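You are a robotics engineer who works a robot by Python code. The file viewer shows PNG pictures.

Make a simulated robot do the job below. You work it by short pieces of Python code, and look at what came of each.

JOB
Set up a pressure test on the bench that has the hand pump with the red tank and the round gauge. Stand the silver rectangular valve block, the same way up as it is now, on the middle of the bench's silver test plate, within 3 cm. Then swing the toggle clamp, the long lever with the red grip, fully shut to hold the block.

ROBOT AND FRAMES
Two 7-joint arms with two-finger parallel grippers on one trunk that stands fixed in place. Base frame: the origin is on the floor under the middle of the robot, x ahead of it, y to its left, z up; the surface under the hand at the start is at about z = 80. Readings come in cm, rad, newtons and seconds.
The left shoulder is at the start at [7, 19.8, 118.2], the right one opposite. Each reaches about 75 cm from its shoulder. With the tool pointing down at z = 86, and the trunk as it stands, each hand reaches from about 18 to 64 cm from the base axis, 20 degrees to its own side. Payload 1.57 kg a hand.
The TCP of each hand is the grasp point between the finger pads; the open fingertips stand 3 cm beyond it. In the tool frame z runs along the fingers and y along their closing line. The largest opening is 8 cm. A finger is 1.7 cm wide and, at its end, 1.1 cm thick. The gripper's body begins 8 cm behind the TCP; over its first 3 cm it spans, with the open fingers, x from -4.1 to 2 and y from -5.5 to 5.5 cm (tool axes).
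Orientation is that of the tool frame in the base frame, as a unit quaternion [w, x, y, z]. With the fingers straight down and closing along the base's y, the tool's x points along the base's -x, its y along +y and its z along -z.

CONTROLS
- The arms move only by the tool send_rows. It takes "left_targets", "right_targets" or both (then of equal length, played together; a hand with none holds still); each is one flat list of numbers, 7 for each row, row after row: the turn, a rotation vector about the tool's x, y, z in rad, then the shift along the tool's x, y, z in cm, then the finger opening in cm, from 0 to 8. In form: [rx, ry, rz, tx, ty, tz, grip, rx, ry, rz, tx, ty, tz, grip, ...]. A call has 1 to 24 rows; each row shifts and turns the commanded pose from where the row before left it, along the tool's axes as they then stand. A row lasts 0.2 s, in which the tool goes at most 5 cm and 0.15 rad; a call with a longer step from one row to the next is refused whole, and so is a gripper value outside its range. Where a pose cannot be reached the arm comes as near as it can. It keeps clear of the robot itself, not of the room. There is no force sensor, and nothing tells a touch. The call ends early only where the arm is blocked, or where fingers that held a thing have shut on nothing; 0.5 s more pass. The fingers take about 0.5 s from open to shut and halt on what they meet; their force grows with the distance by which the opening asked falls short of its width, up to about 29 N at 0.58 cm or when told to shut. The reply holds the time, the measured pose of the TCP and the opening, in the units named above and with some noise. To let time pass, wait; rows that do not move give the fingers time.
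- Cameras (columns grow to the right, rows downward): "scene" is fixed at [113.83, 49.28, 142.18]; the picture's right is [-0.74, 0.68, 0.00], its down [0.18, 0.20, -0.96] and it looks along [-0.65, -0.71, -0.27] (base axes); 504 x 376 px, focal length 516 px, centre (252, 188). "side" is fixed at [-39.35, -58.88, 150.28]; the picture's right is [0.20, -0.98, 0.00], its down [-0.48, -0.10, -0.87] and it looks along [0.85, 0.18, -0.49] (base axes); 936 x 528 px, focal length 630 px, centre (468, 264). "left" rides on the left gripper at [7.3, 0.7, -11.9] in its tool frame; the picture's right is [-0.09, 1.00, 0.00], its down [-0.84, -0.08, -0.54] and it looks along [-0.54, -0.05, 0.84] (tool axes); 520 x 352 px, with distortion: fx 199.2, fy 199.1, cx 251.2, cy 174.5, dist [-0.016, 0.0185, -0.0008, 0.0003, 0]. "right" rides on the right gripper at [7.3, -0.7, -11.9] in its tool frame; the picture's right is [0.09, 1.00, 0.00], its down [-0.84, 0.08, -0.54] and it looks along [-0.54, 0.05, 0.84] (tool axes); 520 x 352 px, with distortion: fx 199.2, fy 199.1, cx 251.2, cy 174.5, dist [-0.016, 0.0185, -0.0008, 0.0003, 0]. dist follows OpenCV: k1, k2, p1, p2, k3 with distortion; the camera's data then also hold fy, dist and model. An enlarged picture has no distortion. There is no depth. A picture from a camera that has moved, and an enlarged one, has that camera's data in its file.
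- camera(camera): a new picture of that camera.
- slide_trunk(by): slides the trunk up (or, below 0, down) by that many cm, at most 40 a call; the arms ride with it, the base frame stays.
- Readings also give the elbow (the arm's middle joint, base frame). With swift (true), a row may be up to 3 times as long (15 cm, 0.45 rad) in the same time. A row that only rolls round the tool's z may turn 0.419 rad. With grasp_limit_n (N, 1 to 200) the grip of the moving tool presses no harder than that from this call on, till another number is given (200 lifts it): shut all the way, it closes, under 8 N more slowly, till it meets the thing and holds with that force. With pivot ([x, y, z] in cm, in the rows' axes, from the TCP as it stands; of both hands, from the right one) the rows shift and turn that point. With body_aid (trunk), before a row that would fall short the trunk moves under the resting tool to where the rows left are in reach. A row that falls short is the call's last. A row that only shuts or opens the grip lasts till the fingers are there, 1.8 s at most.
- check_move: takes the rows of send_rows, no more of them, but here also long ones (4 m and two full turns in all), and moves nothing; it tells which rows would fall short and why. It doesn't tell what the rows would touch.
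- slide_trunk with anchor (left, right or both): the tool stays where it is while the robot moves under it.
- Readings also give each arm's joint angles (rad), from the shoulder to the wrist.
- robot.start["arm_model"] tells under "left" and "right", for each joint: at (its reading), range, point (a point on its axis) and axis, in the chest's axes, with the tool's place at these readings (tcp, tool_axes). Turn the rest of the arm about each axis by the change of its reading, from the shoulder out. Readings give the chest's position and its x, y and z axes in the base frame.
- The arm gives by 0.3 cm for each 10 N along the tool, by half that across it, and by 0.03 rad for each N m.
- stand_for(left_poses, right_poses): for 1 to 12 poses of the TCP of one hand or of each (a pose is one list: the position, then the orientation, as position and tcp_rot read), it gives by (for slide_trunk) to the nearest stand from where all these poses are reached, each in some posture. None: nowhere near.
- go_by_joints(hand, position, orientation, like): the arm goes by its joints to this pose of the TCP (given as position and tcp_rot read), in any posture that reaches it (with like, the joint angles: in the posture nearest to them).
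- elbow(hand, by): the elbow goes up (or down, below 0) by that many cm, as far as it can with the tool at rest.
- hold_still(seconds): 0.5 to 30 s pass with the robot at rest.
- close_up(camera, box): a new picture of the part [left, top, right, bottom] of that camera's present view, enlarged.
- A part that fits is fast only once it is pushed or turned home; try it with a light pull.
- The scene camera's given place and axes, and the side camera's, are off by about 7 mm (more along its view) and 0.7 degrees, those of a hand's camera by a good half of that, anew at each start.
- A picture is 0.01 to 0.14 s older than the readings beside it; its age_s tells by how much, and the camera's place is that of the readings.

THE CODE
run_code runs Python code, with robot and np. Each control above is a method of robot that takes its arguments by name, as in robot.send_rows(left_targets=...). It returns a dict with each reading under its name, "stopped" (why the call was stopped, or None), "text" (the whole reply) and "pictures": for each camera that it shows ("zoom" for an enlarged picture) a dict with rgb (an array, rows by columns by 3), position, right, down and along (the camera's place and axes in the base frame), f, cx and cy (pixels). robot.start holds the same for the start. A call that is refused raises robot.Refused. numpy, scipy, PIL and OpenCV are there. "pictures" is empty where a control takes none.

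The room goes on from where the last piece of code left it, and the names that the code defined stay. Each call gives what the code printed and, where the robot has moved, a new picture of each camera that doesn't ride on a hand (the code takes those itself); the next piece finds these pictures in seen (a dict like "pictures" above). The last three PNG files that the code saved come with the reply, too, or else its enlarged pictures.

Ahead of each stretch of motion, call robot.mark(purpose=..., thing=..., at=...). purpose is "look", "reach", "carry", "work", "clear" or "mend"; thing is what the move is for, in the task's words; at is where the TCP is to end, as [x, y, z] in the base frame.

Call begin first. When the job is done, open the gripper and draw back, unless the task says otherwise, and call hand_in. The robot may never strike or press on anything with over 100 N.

Request:
begin()

```text
The code runs in /workdir/runs/start0.
clock: 0.0
left_position: [39.05, -3.5, 131.59]
left_tcp_rot: [0.001, -0.001, 1.0, 0.0]
left_grip_width: 8.03
left_joint angles: [2.541, -0.045, -1.672, 0.92, 2.477, -2.009, 1.127]
left_elbow: [21.36, 15.98, 138.24]
right_position: [36.25, -40.13, 130.9]
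right_tcp_rot: [0.0, 0.0, 1.0, 0.001]
right_grip_width: 8.02
right_joint angles: [-0.047, 2.447, 0.403, 1.267, 2.405, -2.011, 0.106]
right_elbow: [10.44, -34.94, 138.04]
trunk travel left (down, up): [-75.5, 18.5]
chest position: [0.27, -0.26, 118.09]
chest axes: [[1.0, 0.0004, -0.002], [-0.0004, 1.0, 0.0014], [0.002, -0.0014, 1.0]]
at 0 s; pictures: scene, side
```

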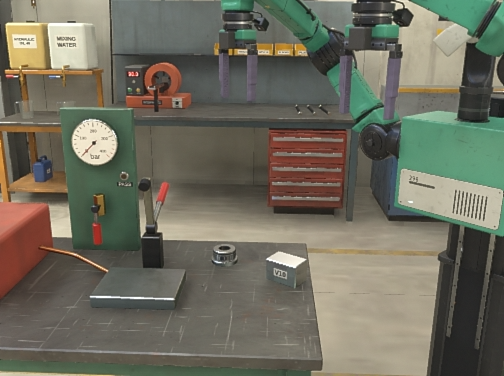

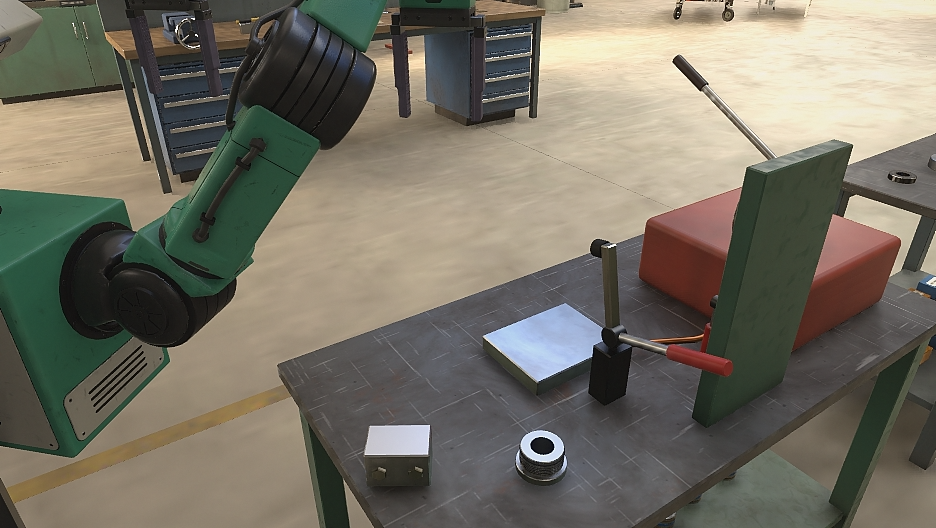

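```python
from PIL import Image
import json
print(robot.start.keys())
print(robot.start['arm_model'])
for k,p in robot.start['pictures'].items():
    print(k,{a:b for a,b in p.items() if a!='rgb'})
def save(p,n): Image.fromarray(p['rgb']).save(n)
z1=robot.close_up(camera='scene',box=[60,160,200,320])['pictures']['zoom']; save(z1,'z1.png')
z2=robot.close_up(camera='scene',box=[240,230,330,300])['pictures']['zoom']; save(z2,'z2.png')
z3=robot.close_up(camera='side',box=[470,220,760,420])['pictures']['zoom']; save(z3,'z3.png')
for z in (z1,z2,z3): print(z['rgb'].shape,{a:b for a,b in z.items() if a!='rgb'})
```

```text
dict_keys(['stopped', 'text', 'clock', 'left_position', 'left_tcp_rot', 'left_grip_width', 'left_joint angles', 'left_elbow', 'right_position', 'right_tcp_rot', 'right_grip_width', 'right_joint angles', 'right_elbow', 'trunk travel left (down, up)', 'chest position', 'chest axes', 'pictures', 'arm_model'])
{'left': {'at': [2.5419, -0.04468, -1.67203, 0.91944, 2.47627, -2.0087, 1.12731], 'range': [[-1.15192, 2.96706], [-0.40143, 2.56563], [-2.56563, 2.56563], [0.03491, 2.51327], [-2.86234, 2.86234], [-2.00713, 2.00713], [-3.00197, 3.00197]], 'point': [[6.76, 13.52, 0.03], [6.76, 20.0, 0.02], [10.98, 19.68, 6.21], [20.97, 16.15, 20.39], [25.65, 10.28, 26.27], [38.35, -3.09, 34.58], [38.37, -3.11, 29.08]], 'axis': [[0.0, -1.0, 0.0014], [-0.8266, 0.0008, 0.5627], [-0.5622, 0.0434, -0.8259], [0.8249, 0.1002, -0.5563], [-0.3874, 0.8168, -0.4274], [-0.9031, -0.4295, -0.0023], [-0.0036, 0.0024, 1.0]], 'slides': [False, False, False, False, False, False, False], 'tcp': [38.43, -3.14, 13.58], 'tool_axes': [[-1.0, -0.0005, -0.0036], [-0.0005, 1.0, -0.0024], [0.0036, -0.0024, -1.0]]}, 'right': {'at': [-0.04695, 2.44678, 0.40265, 1.26746, 2.40524, -2.01097, 0.10577], 'range':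 [[-1.15192, 2.96706], [-0.40143, 2.56563], [-2.56563, 2.56563], [0.03491, 2.51327], [-2.86234, 2.86234], [-2.00713, 2.00713], [-3.00197, 3.00197]], 'point': [[6.76, -13.19, 0.06], [6.76, -19.67, 0.07], [7.02, -24.46, 5.83], [10.21, -34.8, 19.85], [17.73, -35.87, 25.62], [35.75, -39.7, 33.95], [35.77, -39.71, 28.45]], 'axis': [[0.0, -1.0, 0.0014], [-0.999, 0.0001, 0.045], [0.0346, -0.6392, 0.7683], [-0.3649, 0.7076, 0.6051], [0.8982, 0.0966, 0.4288], [0.1059, -0.9944, 0.0022], [0.0031, -0.0019, -1.0]], 'slides': [False, False, False, False, False, False, False], 'tcp': [35.82, -39.74, 12.95], 'tool_axes': [[-1.0, -0.0003, -0.0031], [-0.0003, 1.0, -0.0019], [0.0031, -0.0019, -1.0]]}}
scene {'position': array([113.83,  49.28, 142.18]), 'right': array([-0.736 ,  0.6769,  0.    ]), 'down': array([ 0.1825,  0.1984, -0.963 ]), 'along': array([-0.6519, -0.7088, -0.2696]), 'f': 516.5, 'cx': 252.0, 'cy': 188.0, 'age_s': 0.069}
right {'position': array([ 28.91, -40.57, 142.8 ]), 'right': array([-0.0921,  0.9958,  0.0011]), 'down': array([0.8376, 0.0769, 0.5408]), 'along': array([ 0.5384,  0.0508, -0.8412]), 'f': 199.2, 'cx': 251.2, 'cy': 174.5, 'fy': 199.1, 'dist': array([-0.016 ,  0.0185, -0.0008,  0.0003,  0.    ]), 'model': 'radial', 'age_s': 0.038}
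left {'position': array([ 31.69,  -2.79, 143.63]), 'right': array([9.020e-02, 9.959e-01, 6.000e-04]), 'down': array([ 0.8371, -0.076 ,  0.5418]), 'along': array([ 0.5396, -0.0484, -0.8406]), 'f': 199.2, 'cx': 251.2, 'cy': 174.5, 'fy': 199.1, 'dist': array([-0.016 ,  0.0185, -0.0008,  0.0003,  0.    ]), 'model': 'radial', 'age_s': 0.028}
side {'position': array([-39.35, -58.88, 150.28]), 'right': array([ 0.2011, -0.9796,  0.    ]), 'down': array([-0.4798, -0.0985, -0.8718]), 'along': array([ 0.854 ,  0.1753, -0.4898]), 'f': 629.6, 'cx': 468.0, 'cy': 264.0, 'age_s': 0.114}
(376, 504, 3) {'position': array([113.83,  49.28, 142.18]), 'right': array([-0.736 ,  0.6769,  0.    ]), 'down': array([ 0.1825,  0.1984, -0.963 ]), 'along': array([-0.6519, -0.7088, -0.2696]), 'f': 1213.8, 'cx': 538.7, 'cy': 65.8, 'age_s': 0.069}
(376, 504, 3) {'position': array([113.83,  49.28, 142.18]), 'right': array([-0.736 ,  0.6769,  0.    ]), 'down': array([ 0.1825,  0.1984, -0.963 ]), 'along': array([-0.6519, -0.7088, -0.2696]), 'f': 2774.5, 'cx': 74.7, 'cy': -225.6, 'age_s': 0.069}
(528, 936, 3) {'position': array([-39.35, -58.88, 150.28]), 'right': array([ 0.2011, -0.9796,  0.    ]), 'down': array([-0.4798, -0.0985, -0.8718]), 'along': array([ 0.854 ,  0.1753, -0.4898]), 'f': 1662.2, 'cx': 79.9, 'cy': 116.2, 'age_s': 0.114}
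at 0 s; pictures: z1.png, z2.png, z3.png
```

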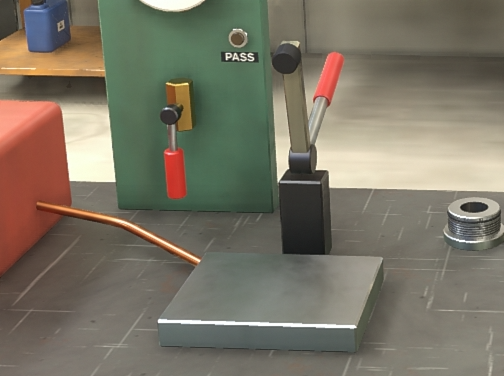

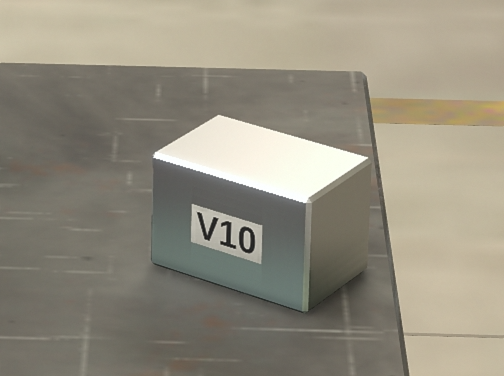

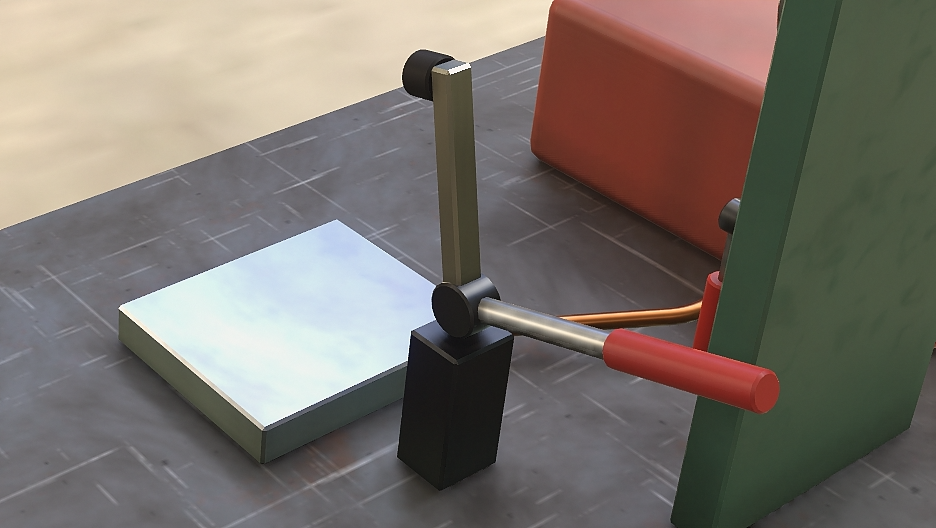

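```python
S=robot.start['pictures']
def up(p,n,k=2): 
    im=Image.fromarray(p['rgb']); im.resize((im.width*k,im.height*k),Image.LANCZOS).save(n)
up(S['left'],'l.png'); up(S['right'],'r.png')
z4=robot.close_up(camera='side',box=[330,400,490,500])['pictures']['zoom']; save(z4,'z4.png')
print({a:b for a,b in z4.items() if a!='rgb'})
```

```text
{'position': array([-39.35, -58.88, 150.28]), 'right': array([ 0.2011, -0.9796,  0.    ]), 'down': array([-0.4798, -0.0985, -0.8718]), 'along': array([ 0.854 ,  0.1753, -0.4898]), 'f': 3324.4, 'cx': 774.2, 'cy': -718.1, 'age_s': 0.114}
at 0 s; pictures: l.png, r.png, z4.png
```

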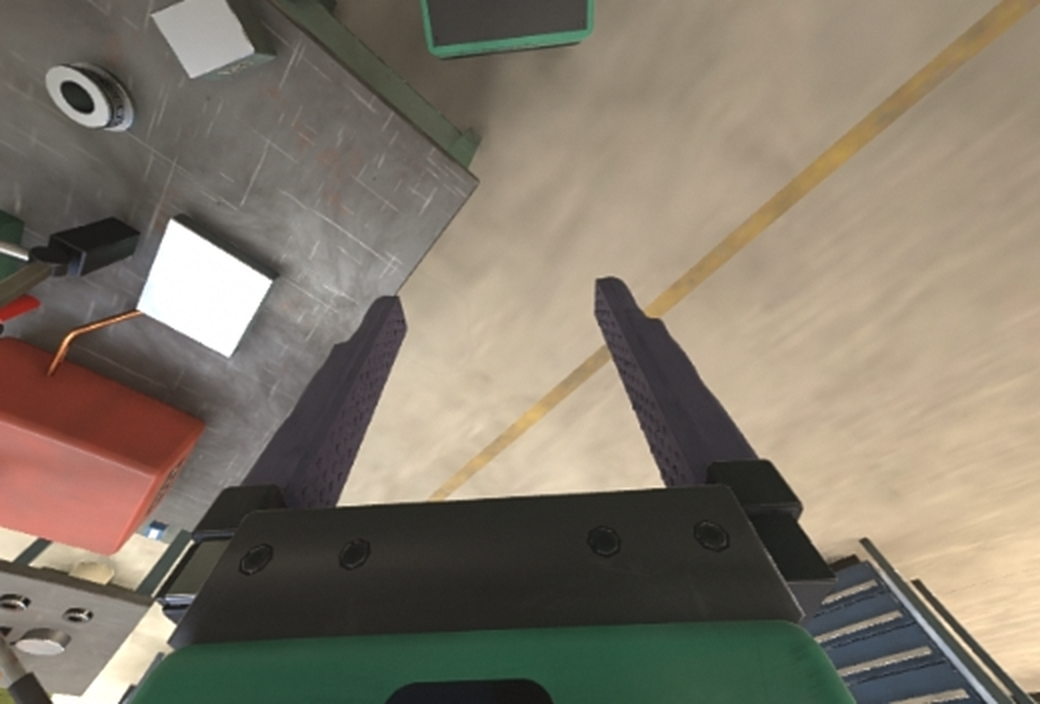

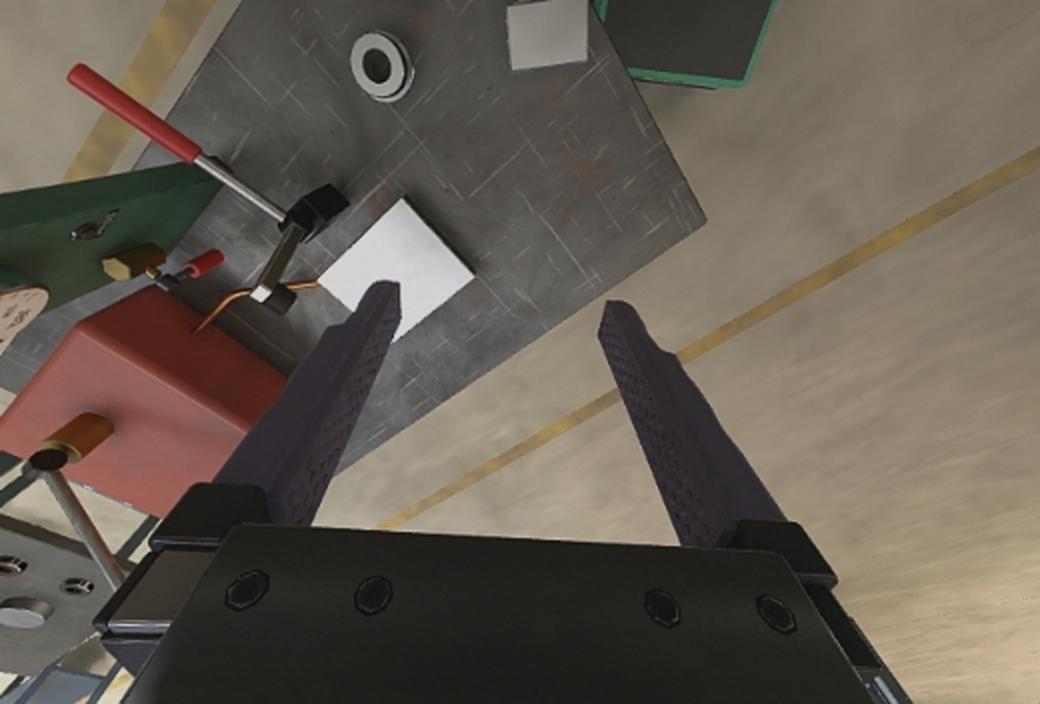

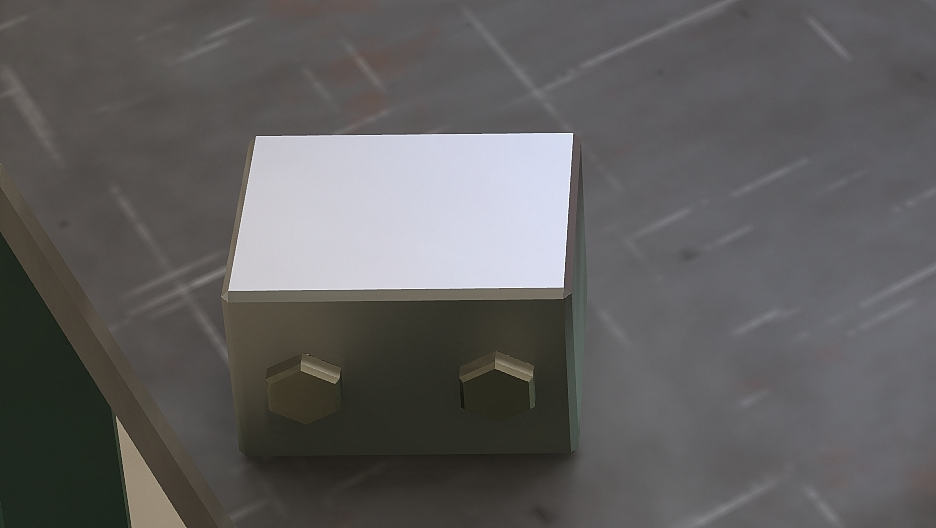

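```python
import cv2
from scipy.spatial.transform import Rotation as R
np.set_printoptions(precision=2,suppress=True)
def ray(p,u,v):
    fy=p.get('fy',p['f'])
    if 'dist' in p:
        K=np.array([[p['f'],0,p['cx']],[0,fy,p['cy']],[0,0,1.]])
        x,y=cv2.undistortPoints(np.array([[[u,v]]],float),K,np.array(p['dist'],float))[0,0]
    else: x,y=(u-p['cx'])/p['f'],(v-p['cy'])/fy
    d=x*np.array(p['right'])+y*np.array(p['down'])+np.array(p['along'])
    return np.array(p['position'],float),d/np.linalg.norm(d)
def proj(p,X):
    d=np.array(X,float)-p['position']; c=np.array([d@p['right'],d@p['down'],d@p['along']])
    x,y=c[:2]/c[2]
    if 'dist' in p:
        k1,k2,p1,p2,k3=p['dist']; r2=x*x+y*y; s=1+k1*r2+k2*r2*r2
        x,y=x*s+2*p1*x*y+p2*(r2+2*x*x), y*s+p1*(r2+2*y*y)+2*p2*x*y
    return np.array([p['f']*x+p['cx'],p.get('fy',p['f'])*y+p['cy']])
def tri(*obs):
    A=np.zeros((3,3));b=np.zeros(3);rs=[ray(*o) for o in obs]
    for o,d in rs:
        M=np.eye(3)-np.outer(d,d);A+=M;b+=M@o
    X=np.linalg.solve(A,b)
    return X,np.array([np.linalg.norm(np.cross(X-o,d)) for o,d in rs])
def onz(p,u,v,z):
    o,d=ray(p,u,v);return o+d*(z-o[2])/d[2]
L0,R0=S['left'],S['right']
pts={
'bA':[(z2,153,155),(z4,578,133),(R0,511/2,70/2),(L0,152/2,13/2)],
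'bD':[(z2,308,200),(z4,252,136),(R0,588/2,61/2),(L0,191/2,79/2)],
'bB':[(z2,219,115),(z4,570,295)],
'bC':[(z2,371,158),(z4,224,297)],
'bCb':[(z2,366,270),(z4,240,455)],
'p1':[(z1,383,257),(z3,264,430),(R0,402/2,197/2),(L0,171/2,218/2)],
'p2':[(z1,358,326),(z3,119,307),(R0,475/2,276/2),(L0,274/2,280/2)],
'p3':[(z1,158,320),(z3,336,220),(L0,229/2,358/2)],
'p4':[(z1,204,253),(R0,317/2,280/2),(L0,136/2,309/2)],
'p2b':[(z1,356,352),(z3,120,341)],
'tip':[(z1,336,57),(z3,766,391),(R0,75/2,72/2)],
'gripstart':[(z1,322,100),(z3,610,347),(R0,197/2,156/2)],
'hub':[(z1,303,159),(z3,466,306),(R0,298/2,222/2)],
'armtop':[(z1,289,43),(z3,452,67),(R0,261/2,294/2)],
'pad':[(z1,285,60),(z3,415,74)],
}
for k,o in pts.items(): print(k,*tri(*o), '| two', tri(*o[:2])[0])
```

```text
bA [ 24.47 -40.28  87.25] [1.29 0.24 2.17 2.97] | two [ 24.96 -40.84  87.06]
bD [ 24.93 -32.94  88.52] [1.5  2.92 1.56 5.05] | two [ 23.05 -32.3   87.  ]
bB [ 19.15 -42.08  87.2 ] [0.52 0.52] | two [ 19.15 -42.08  87.2 ]
bC [ 17.3  -33.52  87.12] [0.44 0.44] | two [ 17.3  -33.52  87.12]
bCb [ 17.5  -33.41  81.2 ] [0.46 0.46] | two [ 17.5  -33.41  81.2 ]
p1 [ 42.26 -53.74  83.81] [1.4  1.17 0.32 0.92] | two [ 41.14 -54.56  84.12]
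p2 [ 53.23 -42.62  83.7 ] [1.23 1.11 0.25 0.88] | two [ 52.2  -43.45  83.84]
p3 [ 67.23 -56.75  83.8 ] [1.39 1.15 0.78] | two [ 66.64 -57.28  83.94]
p4 [ 56.48 -67.14  84.74] [1.13 0.47 0.93] | two [ 56.39 -67.48  85.16]
p2b [ 52.39 -43.6   80.91] [0.92 0.92] | two [ 52.39 -43.6   80.91]
tip [ 30.8  -78.76  99.81] [1.47 1.11 0.85] | two [ 30.19 -79.22 100.12]
gripstart [ 37.04 -72.42  96.91] [1.4  1.17 0.67] | two [ 36.53 -72.86  97.09]
hub [ 44.37 -65.15  93.17] [1.34 1.   0.73] | two [ 44.  -65.7  93.3]
armtop [ 47.   -62.76 107.74] [1.33 1.19 0.58] | two [ 46.47 -63.27 107.85]
pad [ 48.07 -61.39 106.49] [1.32 1.32] | two [ 48.07 -61.39 106.49]
at 0 s; pictures: none, as the robot has not moved
```

```python
def zoom(cam,box,n,k=2):
    z=robot.close_up(camera=cam,box=box)['pictures']['zoom']; up(z,n,k); return z
zr1=zoom('right',[160,0,320,108],'zr1.png')
zr2=zoom('right',[20,20,250,176],'zr2.png')
zl1=zoom('left',[0,0,260,186],'zl1.png')
for z in (zr1,zr2,zl1): print(z['rgb'].shape,{a:b for a,b in z.items() if a!='rgb'})
```

```text
(353, 520, 3) {'position': array([ 28.91, -40.57, 142.8 ]), 'right': array([-0.09,  1.  ,  0.  ]), 'down': array([0.84, 0.08, 0.54]), 'along': array([ 0.54,  0.05, -0.84]), 'f': 645.7, 'cx': 296.5, 'cy': 567.1, 'age_s': 0.038}
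(353, 520, 3) {'position': array([ 28.91, -40.57, 142.8 ]), 'right': array([-0.09,  1.  ,  0.  ]), 'down': array([0.84, 0.08, 0.54]), 'along': array([ 0.54,  0.05, -0.84]), 'f': 449.5, 'cx': 519.7, 'cy': 349.1, 'age_s': 0.038}
(353, 520, 3) {'position': array([ 31.69,  -2.79, 143.63]), 'right': array([0.09, 1.  , 0.  ]), 'down': array([ 0.84, -0.08,  0.54]), 'along': array([ 0.54, -0.05, -0.84]), 'f': 378.0, 'cx': 485.7, 'cy': 330.9, 'age_s': 0.028}
at 0 s; pictures: zr1.png, zr2.png, zl1.png
```

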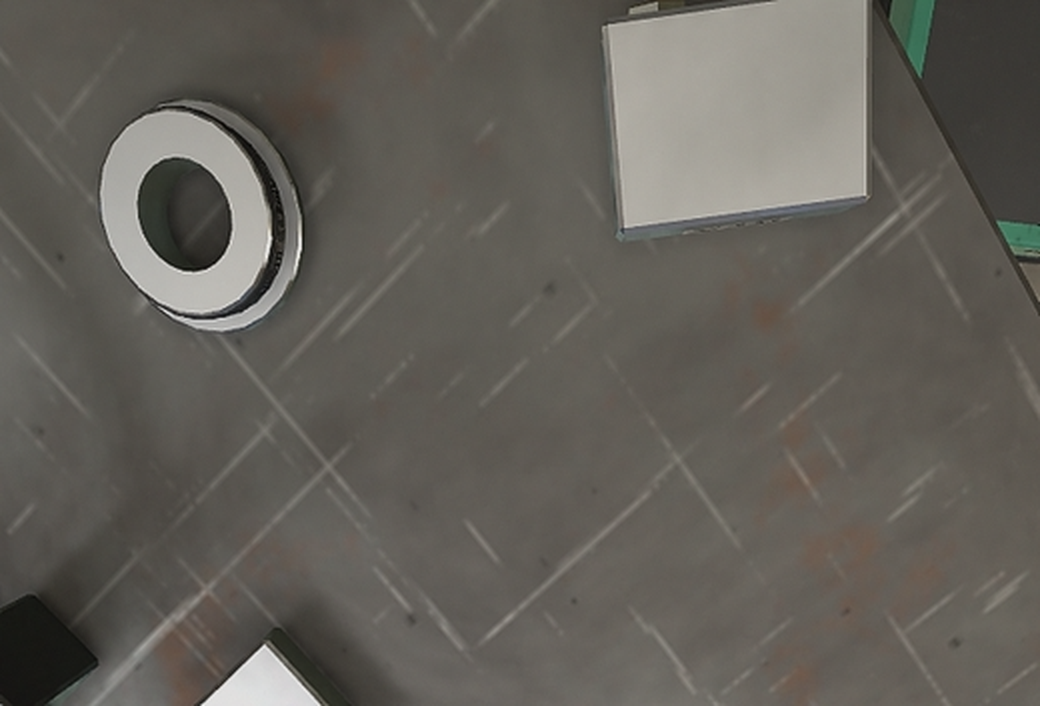

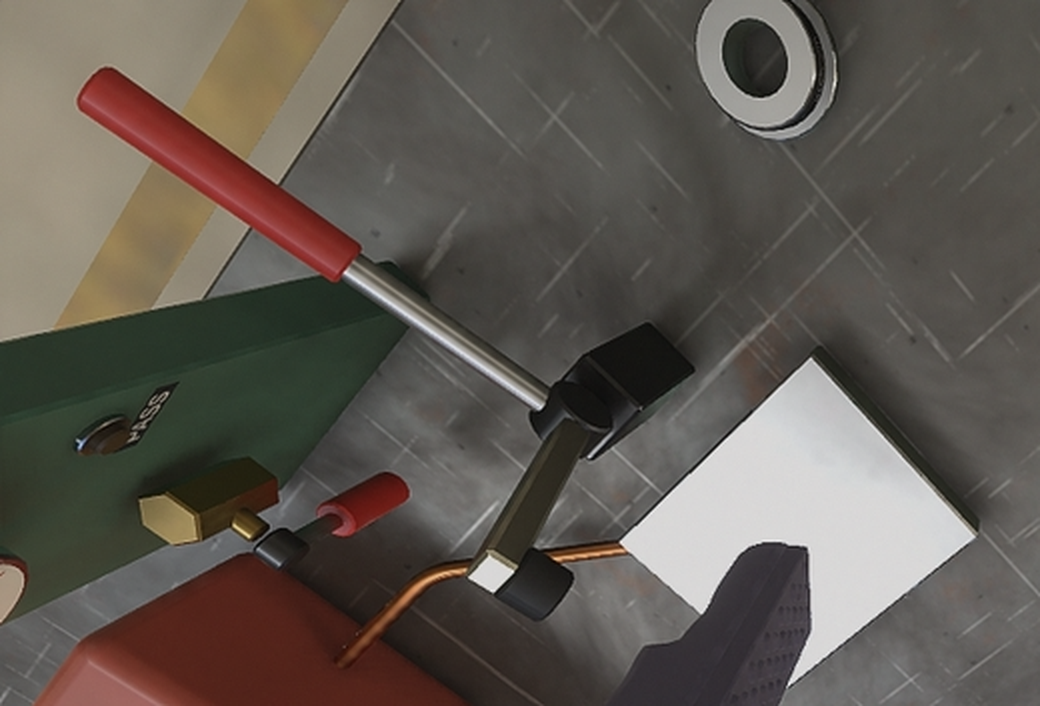

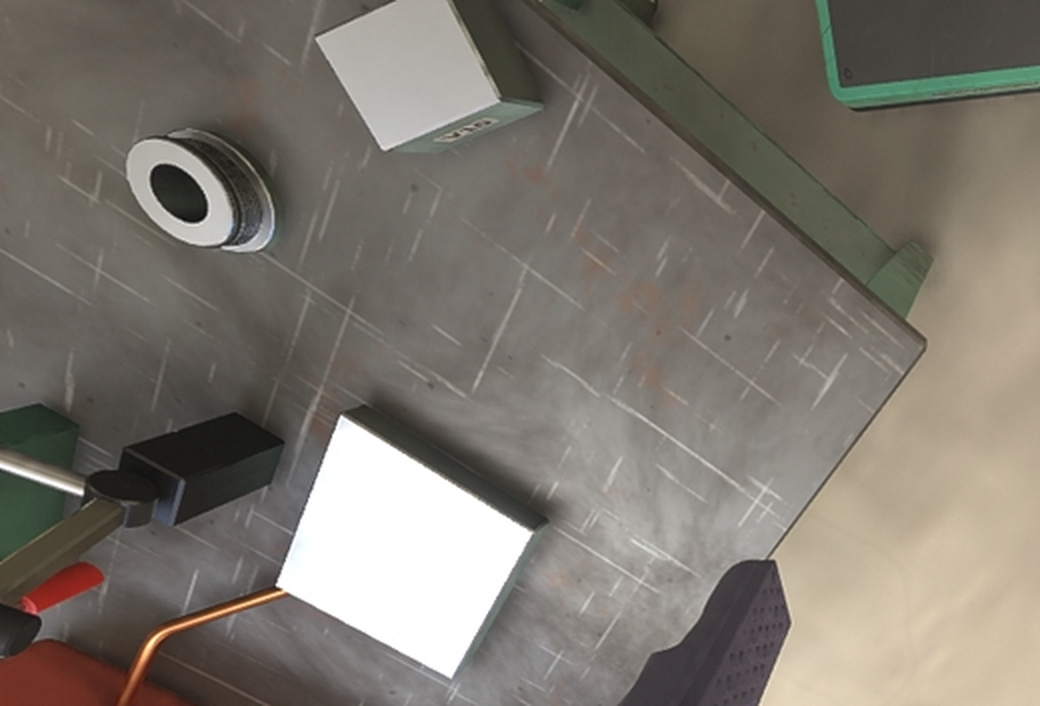

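```python
f1=zoom('scene',[200,20,410,130],'f1.png')
f2=zoom('side',[110,0,510,140],'f2.png',1)
f3=zoom('side',[260,330,600,510],'f3.png',1)
for z in (f1,f2,f3): print(z['rgb'].shape,{a:b for a,b in z.items() if a in('f','cx','cy')})
```

```text
(376, 504, 3) {'f': 1239.7, 'cx': 124.8, 'cy': 451.2}
(528, 936, 3) {'f': 1473.3, 'cx': 837.7, 'cy': 617.8}
(528, 936, 3) {'f': 1733.3, 'cx': 572.6, 'cy': -165.5}
at 0 s; pictures: f1.png, f2.png, f3.png
```

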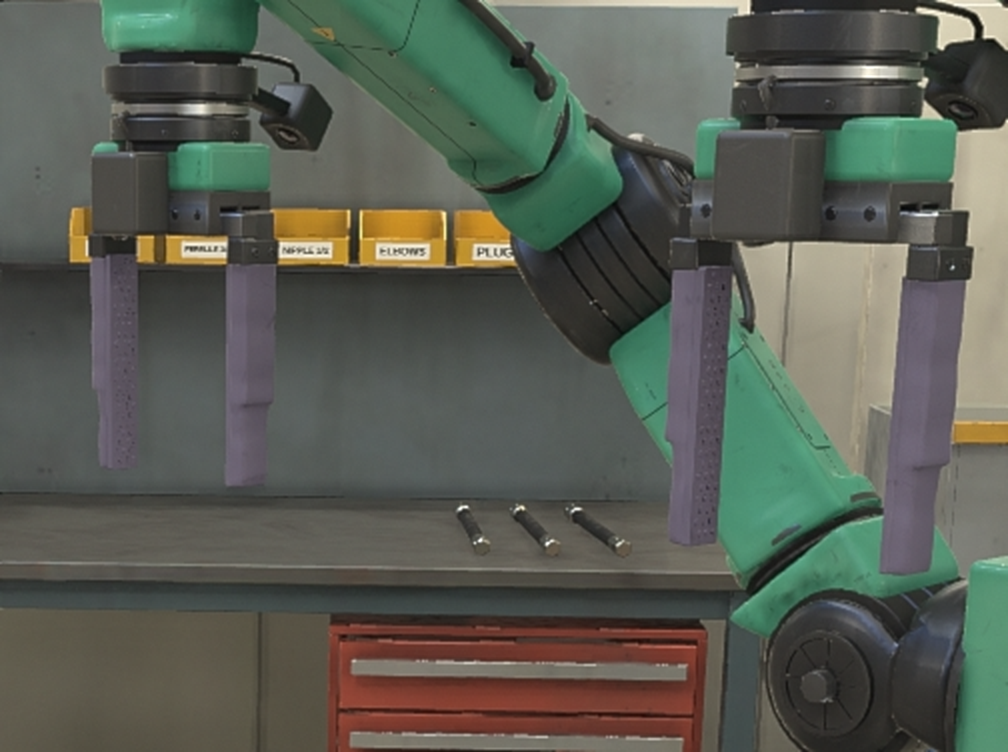

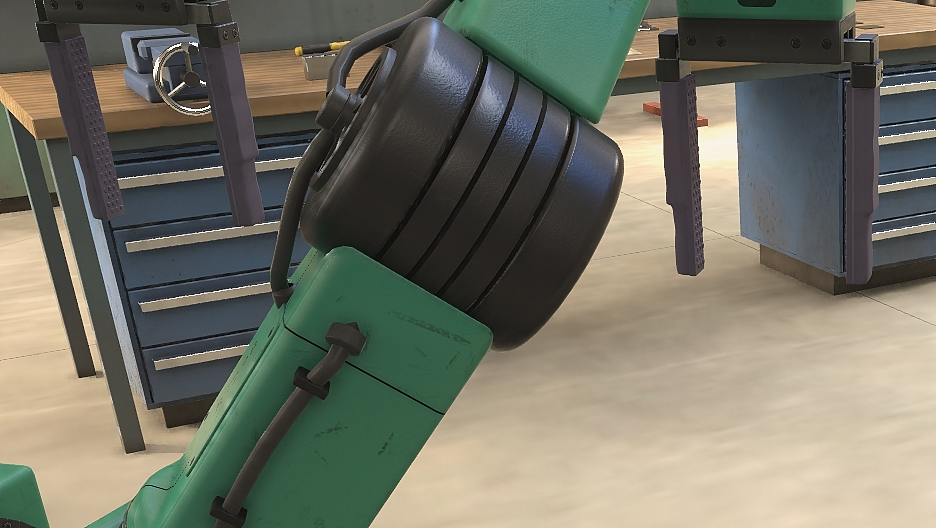

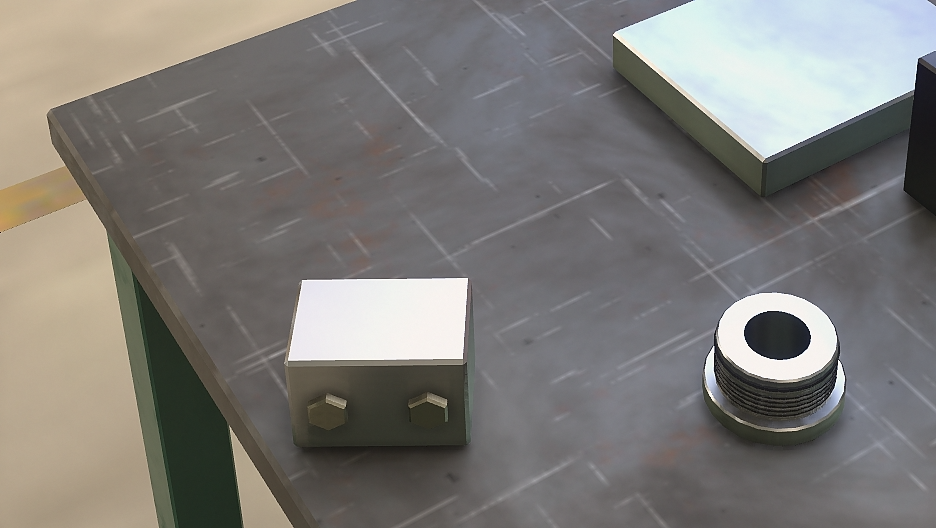

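```python
g1=zoom('scene',[100,170,210,275],'g1.png')
g2=zoom('scene',[190,230,340,375],'g2.png')
g3=zoom('side',[570,310,745,410],'g3.png',1)
for z in (g1,g2,g3): print(z['rgb'].shape,{a:b for a,b in z.items() if a in('f','cx','cy')})
```

```text
(376, 504, 3) {'f': 1849.7, 'cx': 599.4, 'cy': 64.5}
(376, 504, 3) {'f': 1339.4, 'cx': 218.3, 'cy': -108.9}
(528, 936, 3) {'f': 3324.4, 'cx': -532.6, 'cy': -242.9}
at 0 s; pictures: g1.png, g2.png, g3.png
```

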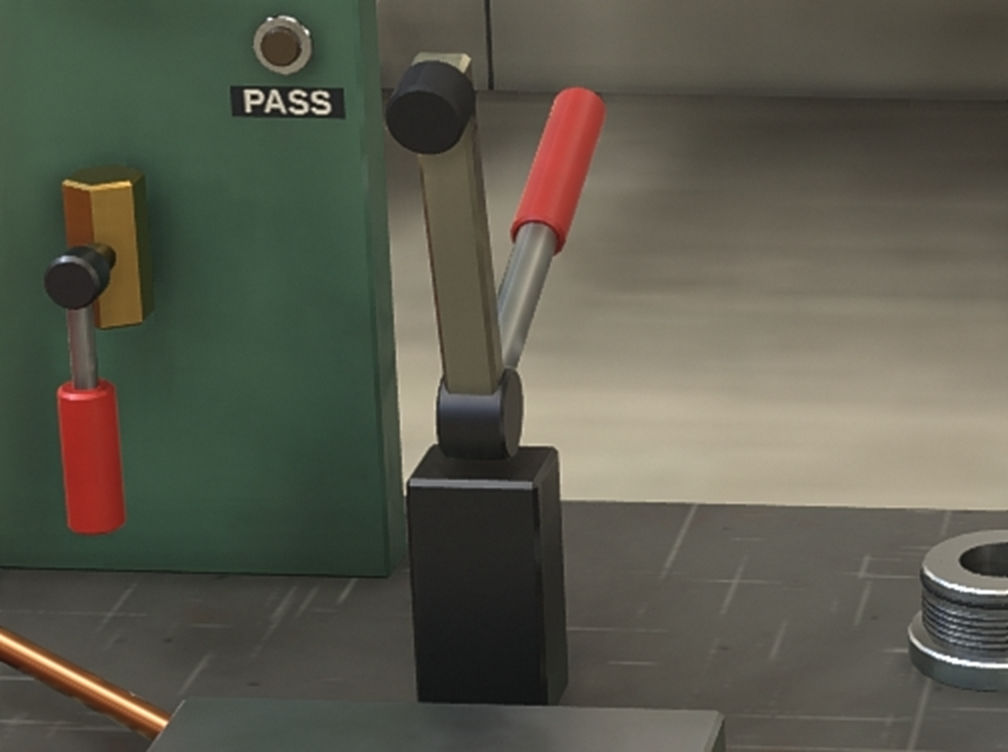

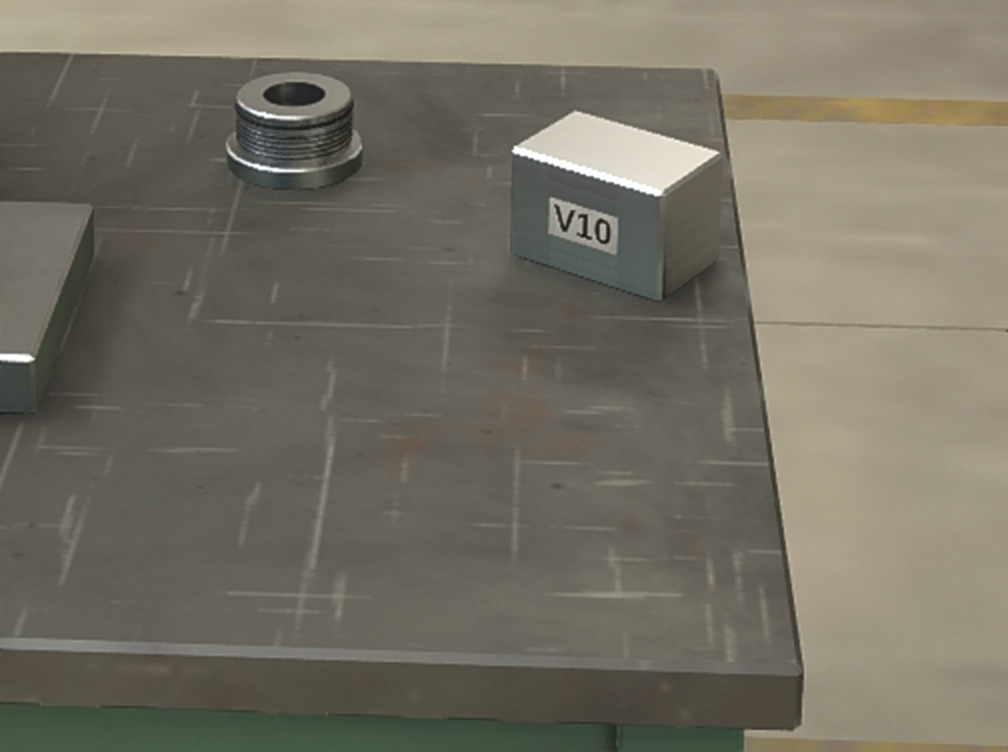

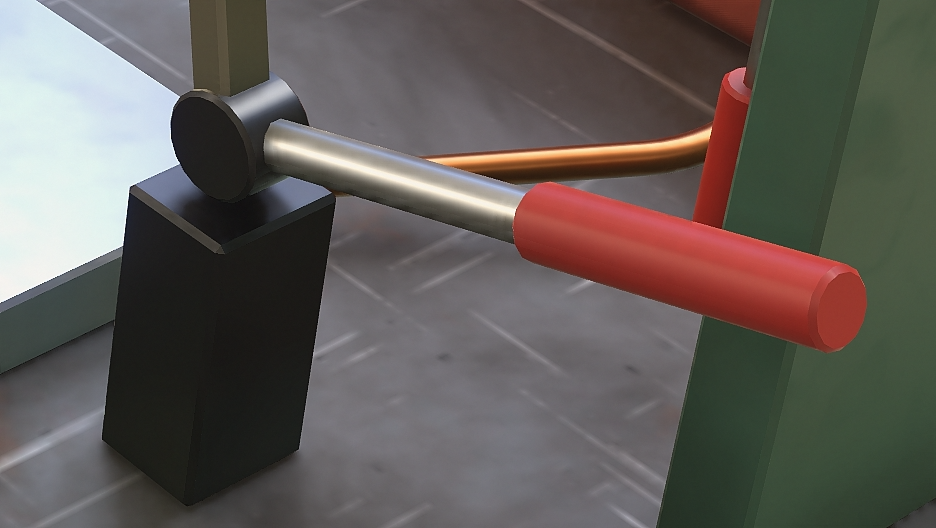

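```python
from scipy.optimize import least_squares
for z in (z1,z2,f1,g1,g2,S['scene']): z['cam']='scene'
for z in (z3,z4,f2,f3,g3,S['side']): z['cam']='side'
for z in (zr1,zr2,R0): z['cam']='right'
for z in (zl1,L0): z['cam']='left'
h=lambda p,u,v:(p,u/2,v/2)
obs={
'bA':[(z2,153,155),(z4,577,135),h(zr1,622,233),h(zl1,384,151)],
'bD':[(z2,308,199),(z4,253,138),h(zr1,868,197),h(zl1,500,99)],
'bB':[(z2,219,115),(z4,568,293),h(zr1,605,23),h(zl1,316,39)],
'bC':[(z2,370,158),(z4,225,296)],
'bCb':[(z2,366,270),(z4,240,455)],
'bDb':[(z2,306,311),h(zl1,542,107)],
'p1':[(z1,383,258),(f3,764,162),h(zr2,815,355),h(zl1,343,414)],
'p2':[(z1,358,326),(f3,613,36),h(zr2,977,535),h(zl1,535,531)],
'p3':[(z1,158,320),(z3,336,220),h(zl1,452,679)],
'p4':[(z1,204,253),h(zr2,619,541),h(zl1,276,586)],
'p2b':[(z1,356,352),(f3,614,71),h(zl1,549,521)],
'p1b':[(f3,764,196),h(zl1,363,405),h(zr2,819,346)],
'ring':[h(g2,294,93),(f3,777,335),h(zr1,184,213),h(zl1,179,193)],
'corner':[h(g2,799,665),(f3,50,112),h(R0,706,219),h(zl1,925,344)],
'tip':[h(g1,581,104),(g3,841,309),h(zr2,94,86)],
'gripstart':[h(g1,538,238),(g3,535,221),h(zr2,347,263)],
'hub':[h(g1,480,413),(g3,240,138),h(zr2,571,416),h(zl1,121,498)],
'armtop':[h(g1,443,58),(z3,452,67),h(zr2,491,571)],
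'post1':[h(g1,538,485),(g3,131,190),h(zr2,641,407),h(zl1,181,483)],
'post2':[h(g1,556,449),(g3,221,250),h(zr2,584,358),h(zl1,126,449)],
'post1b':[(g3,103,440),h(zr2,695,369),h(zl1,284,442)],
'post2b':[(g3,187,506),h(zr2,650,321),h(zl1,235,412)],
}
rp=np.array(robot.start['right_position']);lp=np.array(robot.start['left_position'])
known=[(rp+[0,-4.55,-3],[h(f1,117,467),(f2,858,279)]),(rp+[0,4.55,-3],[h(f1,246,483),(f2,690,271)]),
(lp+[0,-4.55,-3],[h(f1,692,542),(f2,249,221)]),(lp+[0,4.55,-3],[h(f1,905,571),(f2,109,215)])]
cams=['scene','side','right','left']
def corr(p,c):
    q=dict(p);M=np.array([p['right'],p['down'],p['along']]).T
    q['position']=p['position']+M@c[:3];M2=M@R.from_rotvec(c[3:]).as_matrix()
    q['right'],q['down'],q['along']=M2.T;return q
def fit():
    names=list(obs)
    def res(x):
        C={c:x[6*i:6*i+6] for i,c in enumerate(cams)};r=[]
        for c in cams:
            s=1 if c in('scene','side') else .55
            r+=list(C[c][:3]/(np.array([.4,.4,.7])*s))+list(C[c][3:]/(.008*s))
        def add(X,os,k=1):
            for p,u,v in os:
                q=corr(p,C[p['cam']]);d=np.linalg.norm(X-q['position'])
                r.extend((proj(q,X)-[u,v])/p['f']*d/(0.12*k))
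        for i,n in enumerate(names): add(x[24+3*i:27+3*i],obs[n])
        for X,os in known: add(X,os,1.6)
        P={n:x[24+3*i:27+3*i] for i,n in enumerate(names)}
        for g in (['bA','bB','bC','bD'],['p1','p2','p3','p4'],['bCb','bDb','p2b','p1b','post1b','post2b','corner']):
            zs=np.array([P[n][2] for n in g]);r+=list((zs-zs.mean())/.1)
        return np.array(r)
    x0=np.r_[np.zeros(24),np.concatenate([tri(*obs[n])[0] for n in names])]
    s=least_squares(res,x0);x=s.x
    print('rms',np.sqrt(np.mean(s.fun**2)),np.abs(s.fun).max())
    return {c:x[6*i:6*i+6] for i,c in enumerate(cams)},{n:x[24+3*i:27+3*i] for i,n in enumerate(names)}
C,P=fit()
for c in cams: print(c,C[c][:3],np.degrees(C[c][3:]))
for n in P: print(n,P[n])
for a,b in (('bA','bD'),('bB','bC'),('bA','bB'),('bD','bC'),('p1','p2'),('p4','p3'),('p2','p3'),('p1','p4'),('hub','tip'),('hub','gripstart'),('hub','armtop')):
    d=P[b]-P[a];print(a,b,np.linalg.norm(d).round(2),np.degrees(np.arctan2(d[1],d[0])).round(1),np.degrees(np.arcsin(d[2]/np.linalg.norm(d))).round(1))
```

```text
rms 0.5294063974534591 2.0128463223893003
scene [-0.15  0.14  0.68] [-0.92  0.03 -0.43]
side [-0.14  0.07  0.54] [0.34 0.18 0.4 ]
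right [-0.14 -0.14  0.39] [ 0.12  0.09 -0.04]
left [-0.02 -0.14 -0.22] [ 0.12 -0.02  0.09]
bA [ 26.66 -39.78  85.75]
bD [ 24.78 -31.23  85.82]
bB [ 20.98 -40.96  85.78]
bC [ 19.15 -32.42  85.8 ]
bCb [ 19.22 -32.3   79.92]
bDb [ 24.75 -31.41  79.96]
p1 [ 42.63 -53.67  82.74]
p2 [ 53.62 -42.61  82.75]
p3 [ 67.71 -56.71  82.8 ]
p4 [ 56.67 -67.97  82.69]
p2b [ 53.75 -42.76  79.89]
p1b [ 42.63 -53.91  80.01]
ring [ 27.51 -55.89  83.9 ]
corner [42.27 -7.55 79.8 ]
tip [ 31.35 -78.9   98.25]
gripstart [ 37.65 -72.66  95.36]
hub [ 45.16 -65.19  91.79]
armtop [ 47.48 -62.77 106.57]
post1 [ 44.87 -62.14  89.85]
post2 [ 42.33 -64.8   89.73]
post1b [ 44.9  -62.19  79.96]
post2b [ 42.17 -64.78  79.98]
bA bD 8.75 102.4 0.5
bB bC 8.73 102.1 0.1
bA bB 5.8 -168.3 0.3
bD bC 5.75 -168.0 -0.1
p1 p2 15.59 45.1 0.0
p4 p3 15.77 45.6 0.4
p2 p3 19.93 -45.0 0.1
p1 p4 20.05 -45.5 -0.1
hub tip 20.51 -135.2 18.4
hub gripstart 11.18 -135.2 18.7
hub armtop 15.15 46.3 77.2
at 0 s; pictures: none, as the robot has not moved
```

```python
cc=lambda p:corr(p,C[p['cam']])
bc=np.mean([P[k] for k in('bA','bB','bC','bD')],0); pc=np.mean([P[k] for k in('p1','p2','p3','p4')],0)
print(bc,pc)
ang=np.radians(12.1); bn=np.array([np.cos(ang),np.sin(ang),0]); bs=np.array([np.sin(ang),-np.cos(ang),0])
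def onplane(p,u,v,X,n):
    o,d=ray(p,u,v);return o+d*((X-o)@n)/(d@n)
for uv in((303,353),(497,351)):
    X=onplane(cc(z4),*uv,bc-3*bn,bn);print('base top',(X-bc)@bs,X[2]); zt=X[2]
for uv in((302,370),(496,368)):
    X=onz(cc(z4),*uv,zt);print('outer top',(X-bc)@bs,(X-bc)@bn); off=(X-bc)@bn
for uv in((305,424),(497,422),(341,382),(461,381),(341,410),(461,408)):
    X=onplane(cc(z4),*uv,bc+off*bn,bn);print('outer',(X-bc)@bs,X[2])
U=np.array([1,1,0])/2**.5; A=np.array([1,-1,0])/2**.5; Z=np.array([0,0,1.]); H=P['hub'].copy()
bf=lambda X:np.array([(X-H)@U,(X-H)@A,X[2]])
for p,u,v in (h(g1,388,577),(S['side'],692,417),(S['side'],706,428),(S['side'],783,381)):
    print('panel',bf(onz(cc(p),u,v,80)))
print('plate',bf(pc),'ring',bf(P['ring']),'tip',bf(P['tip']),'block',bf(bc))

def rot_of(q): return R.from_quat([q[1],q[2],q[3],q[0]])
def q_of(r): x,y,z,w=r.as_quat(); return [w,x,y,z]
def frame(y,z): y=np.array(y,float);z=np.array(z,float);return R.from_matrix(np.array([np.cross(y,z),y,z]).T)
def rows_from(p0,r0,poses):
    out=[]
    for p,r,g in poses:
        out+=list((r0.inv()*r).as_rotvec())+list(r0.inv().apply(p-p0))+[g];p0,r0=p,r
    return [float(x) for x in out]
t=np.radians(30)
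Rg=frame(bn,bs*np.sin(t)-Z*np.cos(t)); Rp=frame(U,A*np.sin(t)-Z*np.cos(t))
def lever(th,r=15.5,a=-1.0):
    d=-U*np.cos(th)+Z*np.sin(th); x=-d
    return H+r*d+a*A, frame(np.cross(A,x),A)
st=robot.start
p0=np.array(st['right_position']);r0=rot_of(st['right_tcp_rot'])
G=np.r_[bc[:2],85.2]-1.0*bs; Pl=np.r_[pc[:2],88.2]-1.0*A
way=[(G-10*Rg.apply([0,0,1]),Rg,8),(G,Rg,8),(G+8*Z,Rg,6),(Pl+4*Z,Rp,6),(Pl,Rp,6),(Pl-7*Rp.apply([0,0,1]),Rp,8),(*lever(np.radians(18.5),a=-8),6),(*lever(np.radians(18.5)),6)]+[(*lever(np.radians(a)),2) for a in(40,60,80,98)]
print(robot.check_move(right_targets=rows_from(p0,r0,way))['text'])
print(robot.stand_for(right_poses=[list(map(float,list(p)+q_of(r))) for p,r,g in way])['text'])
```

```text
[ 22.89 -36.1   85.79] [ 55.16 -55.24  82.74]
base top -2.5186990779857585 83.85769344651256
base top 2.512907806684648 83.82743187846472
outer top -2.487315655667424 -3.545043444645451
outer top 2.520371893938636 -3.5735457975450218
outer -2.5479010522096446 81.89119338437588
outer 2.4578081333227026 81.85977953085873
outer -1.5072442343486443 83.4042596931563
outer 1.594402661416025 83.37649220360862
outer -1.5761314341590742 82.38535143874917
outer 1.5451008025199462 82.39348229163237
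panel [-11.47   7.13  80.  ]
panel [-11.47   7.35  80.  ]
panel [-14.3    7.15  80.  ]
panel [-14.35  27.4   80.  ]
plate [14.11  0.03 82.74] ring [ -5.91 -19.07  83.9 ] tip [-19.46  -0.08  98.25] block [  4.82 -36.32  85.79]
right hand would fall short: row 1, 2, 3, 4 (row 1: joint 2, 4 at its end (1 is at the shoulder); short by 21.1 cm and 0.733 rad; another posture of the arm reaches the last pose; with body_aid the robot looks for a place from which the rows are in reach)
by: None
at 0 s; pictures: scene, side
```

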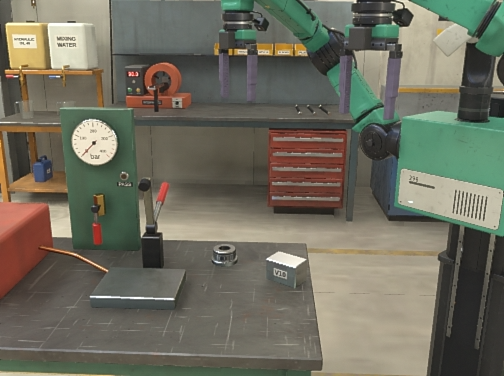

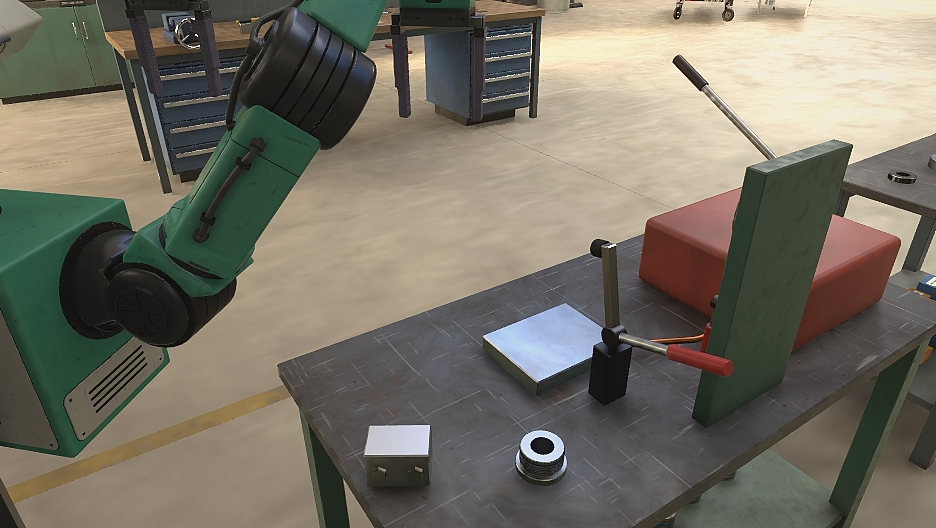

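```python
AM=robot.start['arm_model']['right']
at=np.array(AM['at']);rng=np.array(AM['range']);pt=np.array(AM['point']);ax=np.array(AM['axis']);ax/=np.linalg.norm(ax,axis=1)[:,None]
ch=np.array(st['chest position']);CA=np.array(st['chest axes']).T
TA=R.from_matrix(np.array(AM['tool_axes']).T).as_matrix()
def rod(a,t):
    K=np.array([[0,-a[2],a[1]],[a[2],0,-a[0]],[-a[1],a[0],0]]);return np.eye(3)+np.sin(t)*K+(1-np.cos(t))*K@K
def fk(q,dz=0):
    M=CA.copy();T=ch+[0,0,dz];ps=[];As=[]
    for i in range(7):
        ps.append(M@pt[i]+T);As.append(M@ax[i]);Ri=rod(ax[i],q[i]-at[i]);T=T+M@(pt[i]-Ri@pt[i]);M=M@Ri
    return M@AM['tcp']+T,M@TA,np.array(ps),np.array(As)
def ik(p,r,q,dz=0,n=80):
    q=np.array(q,float);Mr=r.as_matrix()
    for _ in range(n):
        x,M,ps,As=fk(q,dz);e=np.r_[(p-x)/20,R.from_matrix(Mr@M.T).as_rotvec()]
        if np.linalg.norm(e)<1e-3: break
        J=np.vstack([np.cross(As,x-ps).T/20,As.T])
        dq=J.T@np.linalg.solve(J@J.T+1e-3*np.eye(6),e)
        lock=((q<=rng[:,0])&(dq<0))|((q>=rng[:,1])&(dq>0))
        if lock.any():
            J[:,lock]=0;dq=J.T@np.linalg.solve(J@J.T+1e-3*np.eye(6),e)
        q=np.clip(q+dq*min(1,.4/(np.abs(dq).max()+1e-9)),rng[:,0],rng[:,1])
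    return q,np.linalg.norm(e)
print(fk(at)[0],fk(at)[2][3])
rs=np.random.RandomState(0)
def sols(p,r,dz=0,N=25):
    out=[]
    for _ in range(N):
        q,e=ik(p,r,rs.uniform(rng[:,0],rng[:,1]),dz,50)
        if e<2e-3: out.append((np.minimum(q-rng[:,0],rng[:,1]-q).min(),q))
    return sorted(out,key=lambda s:-s[0])
for tt in (20,30,40):
  t=np.radians(tt);Rg=frame(bn,bs*np.sin(t)-Z*np.cos(t)); Rp=frame(U,A*np.sin(t)-Z*np.cos(t))
  for dz in (0,5,10):
    for n,p,r in (('G',G,Rg),('Gup',G+6*Z,Rg),('Pl',Pl,Rp)):
        s=sols(p,r,dz)
        print(tt,dz,n,len(s),(round(s[0][0],2),s[0][1],fk(s[0][1],dz)[2][3]) if s else '')
  for n,p,r in (('G',G,Rg),('Gup',G+6*Z,Rg),('Pl',Pl,Rp)):
    print(tt,n,robot.stand_for(right_poses=[list(map(float,list(p)+q_of(r)))])['text'])
```

```text
[ 36.13 -40.   130.91] [ 10.53 -35.08 137.87]
20 0 G 10 (np.float64(0.12), array([-0.42,  2.22, -0.37,  2.39, -2.09,  0.84, -0.58]), array([ 15.22, -40.39, 130.22]))
20 0 Gup 1 (np.float64(0.0), array([ 1.23,  2.02, -1.54,  2.51, -2.05,  1.41, -1.19]), array([ -0.76, -43.65, 120.99]))
20 0 Pl 13 (np.float64(0.91), array([ 1.2 ,  1.01, -1.4 ,  0.97,  1.23, -1.1 ,  0.82]), array([ 21.76, -39.65, 112.99]))
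20 5 G 18 (np.float64(0.24), array([-0.5 ,  1.85, -0.32,  2.27, -2.3 ,  1.04, -0.69]), array([ 12.21, -44.21, 127.06]))
20 5 Gup 8 (np.float64(0.06), array([ 1.91,  2.12, -2.29,  2.46, -2.36,  1.52, -1.32]), array([ -2.97, -42.34, 117.68]))
20 5 Pl 14 (np.float64(0.76), array([ 1.2 ,  0.91, -1.58,  0.79,  1.36, -0.94,  0.79]), array([ 23.43, -37.91, 116.79]))
20 10 G 13 (np.float64(0.38), array([ 0.19,  1.53, -1.04,  2.13, -2.47,  1.13, -0.82]), array([  9.06, -44.81, 125.13]))
20 10 Gup 9 (np.float64(0.2), array([ 0.93,  1.73, -1.62,  2.31, -2.34,  1.2 , -0.92]), array([  6.06, -45.04, 128.68]))
20 10 Pl 0 
20 G by: 0.0
20 Gup by: 0.0
20 Pl by: -10.0
30 0 G 8 (np.float64(0.07), array([-0.41,  1.88, -0.28,  2.44, -2.32,  1.33, -0.59]), array([ 12.18, -43.99, 123.26]))
30 0 Gup 0 
30 0 Pl 13 (np.float64(1.01), array([ 1.  ,  1.13, -1.24,  1.23,  0.94, -1.  ,  1.06]), array([ 18.43, -41.44, 111.81]))
30 5 G 15 (np.float64(0.19), array([ 1.05,  1.56, -1.83,  2.32, -2.55,  1.42, -0.72]), array([  9.33, -44.87, 121.02]))
30 5 Gup 10 (np.float64(0.04), array([ 0.14,  1.77, -0.75,  2.48, -2.34,  1.42, -0.73]), array([  8.63, -44.79, 126.5 ]))
30 5 Pl 10 (np.float64(0.98), array([ 0.64,  0.87, -0.65,  1.03,  0.64, -1.03,  0.87]), array([ 19.26, -37.89, 110.47]))
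30 10 G 11 (np.float64(0.23), array([-0.7 , -0.17,  0.07,  2.14, -0.6 , -1.27,  1.33]), array([ -6.74, -15.99, 107.46]))
30 10 Gup 9 (np.float64(0.16), array([-0.34,  1.6 , -0.41,  2.35, -2.52,  1.42, -0.71]), array([  9.33, -44.93, 126.92]))
30 10 Pl 16 (np.float64(0.83), array([ 0.89,  0.9 , -1.32,  0.87,  0.93, -0.74,  1.05]), array([ 21.18, -37.87, 117.62]))
30 G by: 0.0
30 Gup by: 10.0
30 Pl by: -10.0
40 0 G 13 (np.float64(0.08), array([-0.75, -0.33, -0.03,  2.4 , -0.9 , -1.34,  1.19]), array([ -7.03, -11.87,  98.9 ]))
40 0 Gup 0 
40 0 Pl 19 (np.float64(1.08), array([ 0.72,  1.16, -1.02,  1.36,  0.62, -0.93,  1.26]), array([ 16.09, -41.93, 109.99]))
40 5 G 15 (np.float64(0.26), array([-0.8 ,  0.03, -0.1 ,  2.25, -0.75, -1.41,  1.56]), array([ -8.86, -20.53, 103.65]))
40 5 Gup 9 (np.float64(0.09), array([-0.95,  2.44,  0.13,  2.43, -2.19,  1.28, -0.07]), array([ 24.41, -35.72, 132.11]))
40 5 Pl 12 (np.float64(1.1), array([ 0.46,  0.9 , -0.6 ,  1.17,  0.4 , -0.91,  1.09]), array([ 16.62, -38.51, 109.16]))
40 10 G 9 (np.float64(0.39), array([-0.71,  0.7 , -0.42,  2.12, -0.4 , -1.57,  2.18]), array([ -3.91, -35.15, 111.37]))
40 10 Gup 13 (np.float64(0.2), array([-0.82,  0.38, -0.2 ,  2.32, -0.58, -1.59,  1.8 ]), array([ -8.14, -28.65, 110.07]))
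40 10 Pl 16 (np.float64(0.92), array([ 0.52,  0.81, -0.71,  0.95,  0.36, -0.75,  1.14]), array([ 18.07, -36.71, 112.99]))
40 G by: 0.0
40 Gup by: 10.0
40 Pl by: -10.0
at 0 s; pictures: scene, side
```

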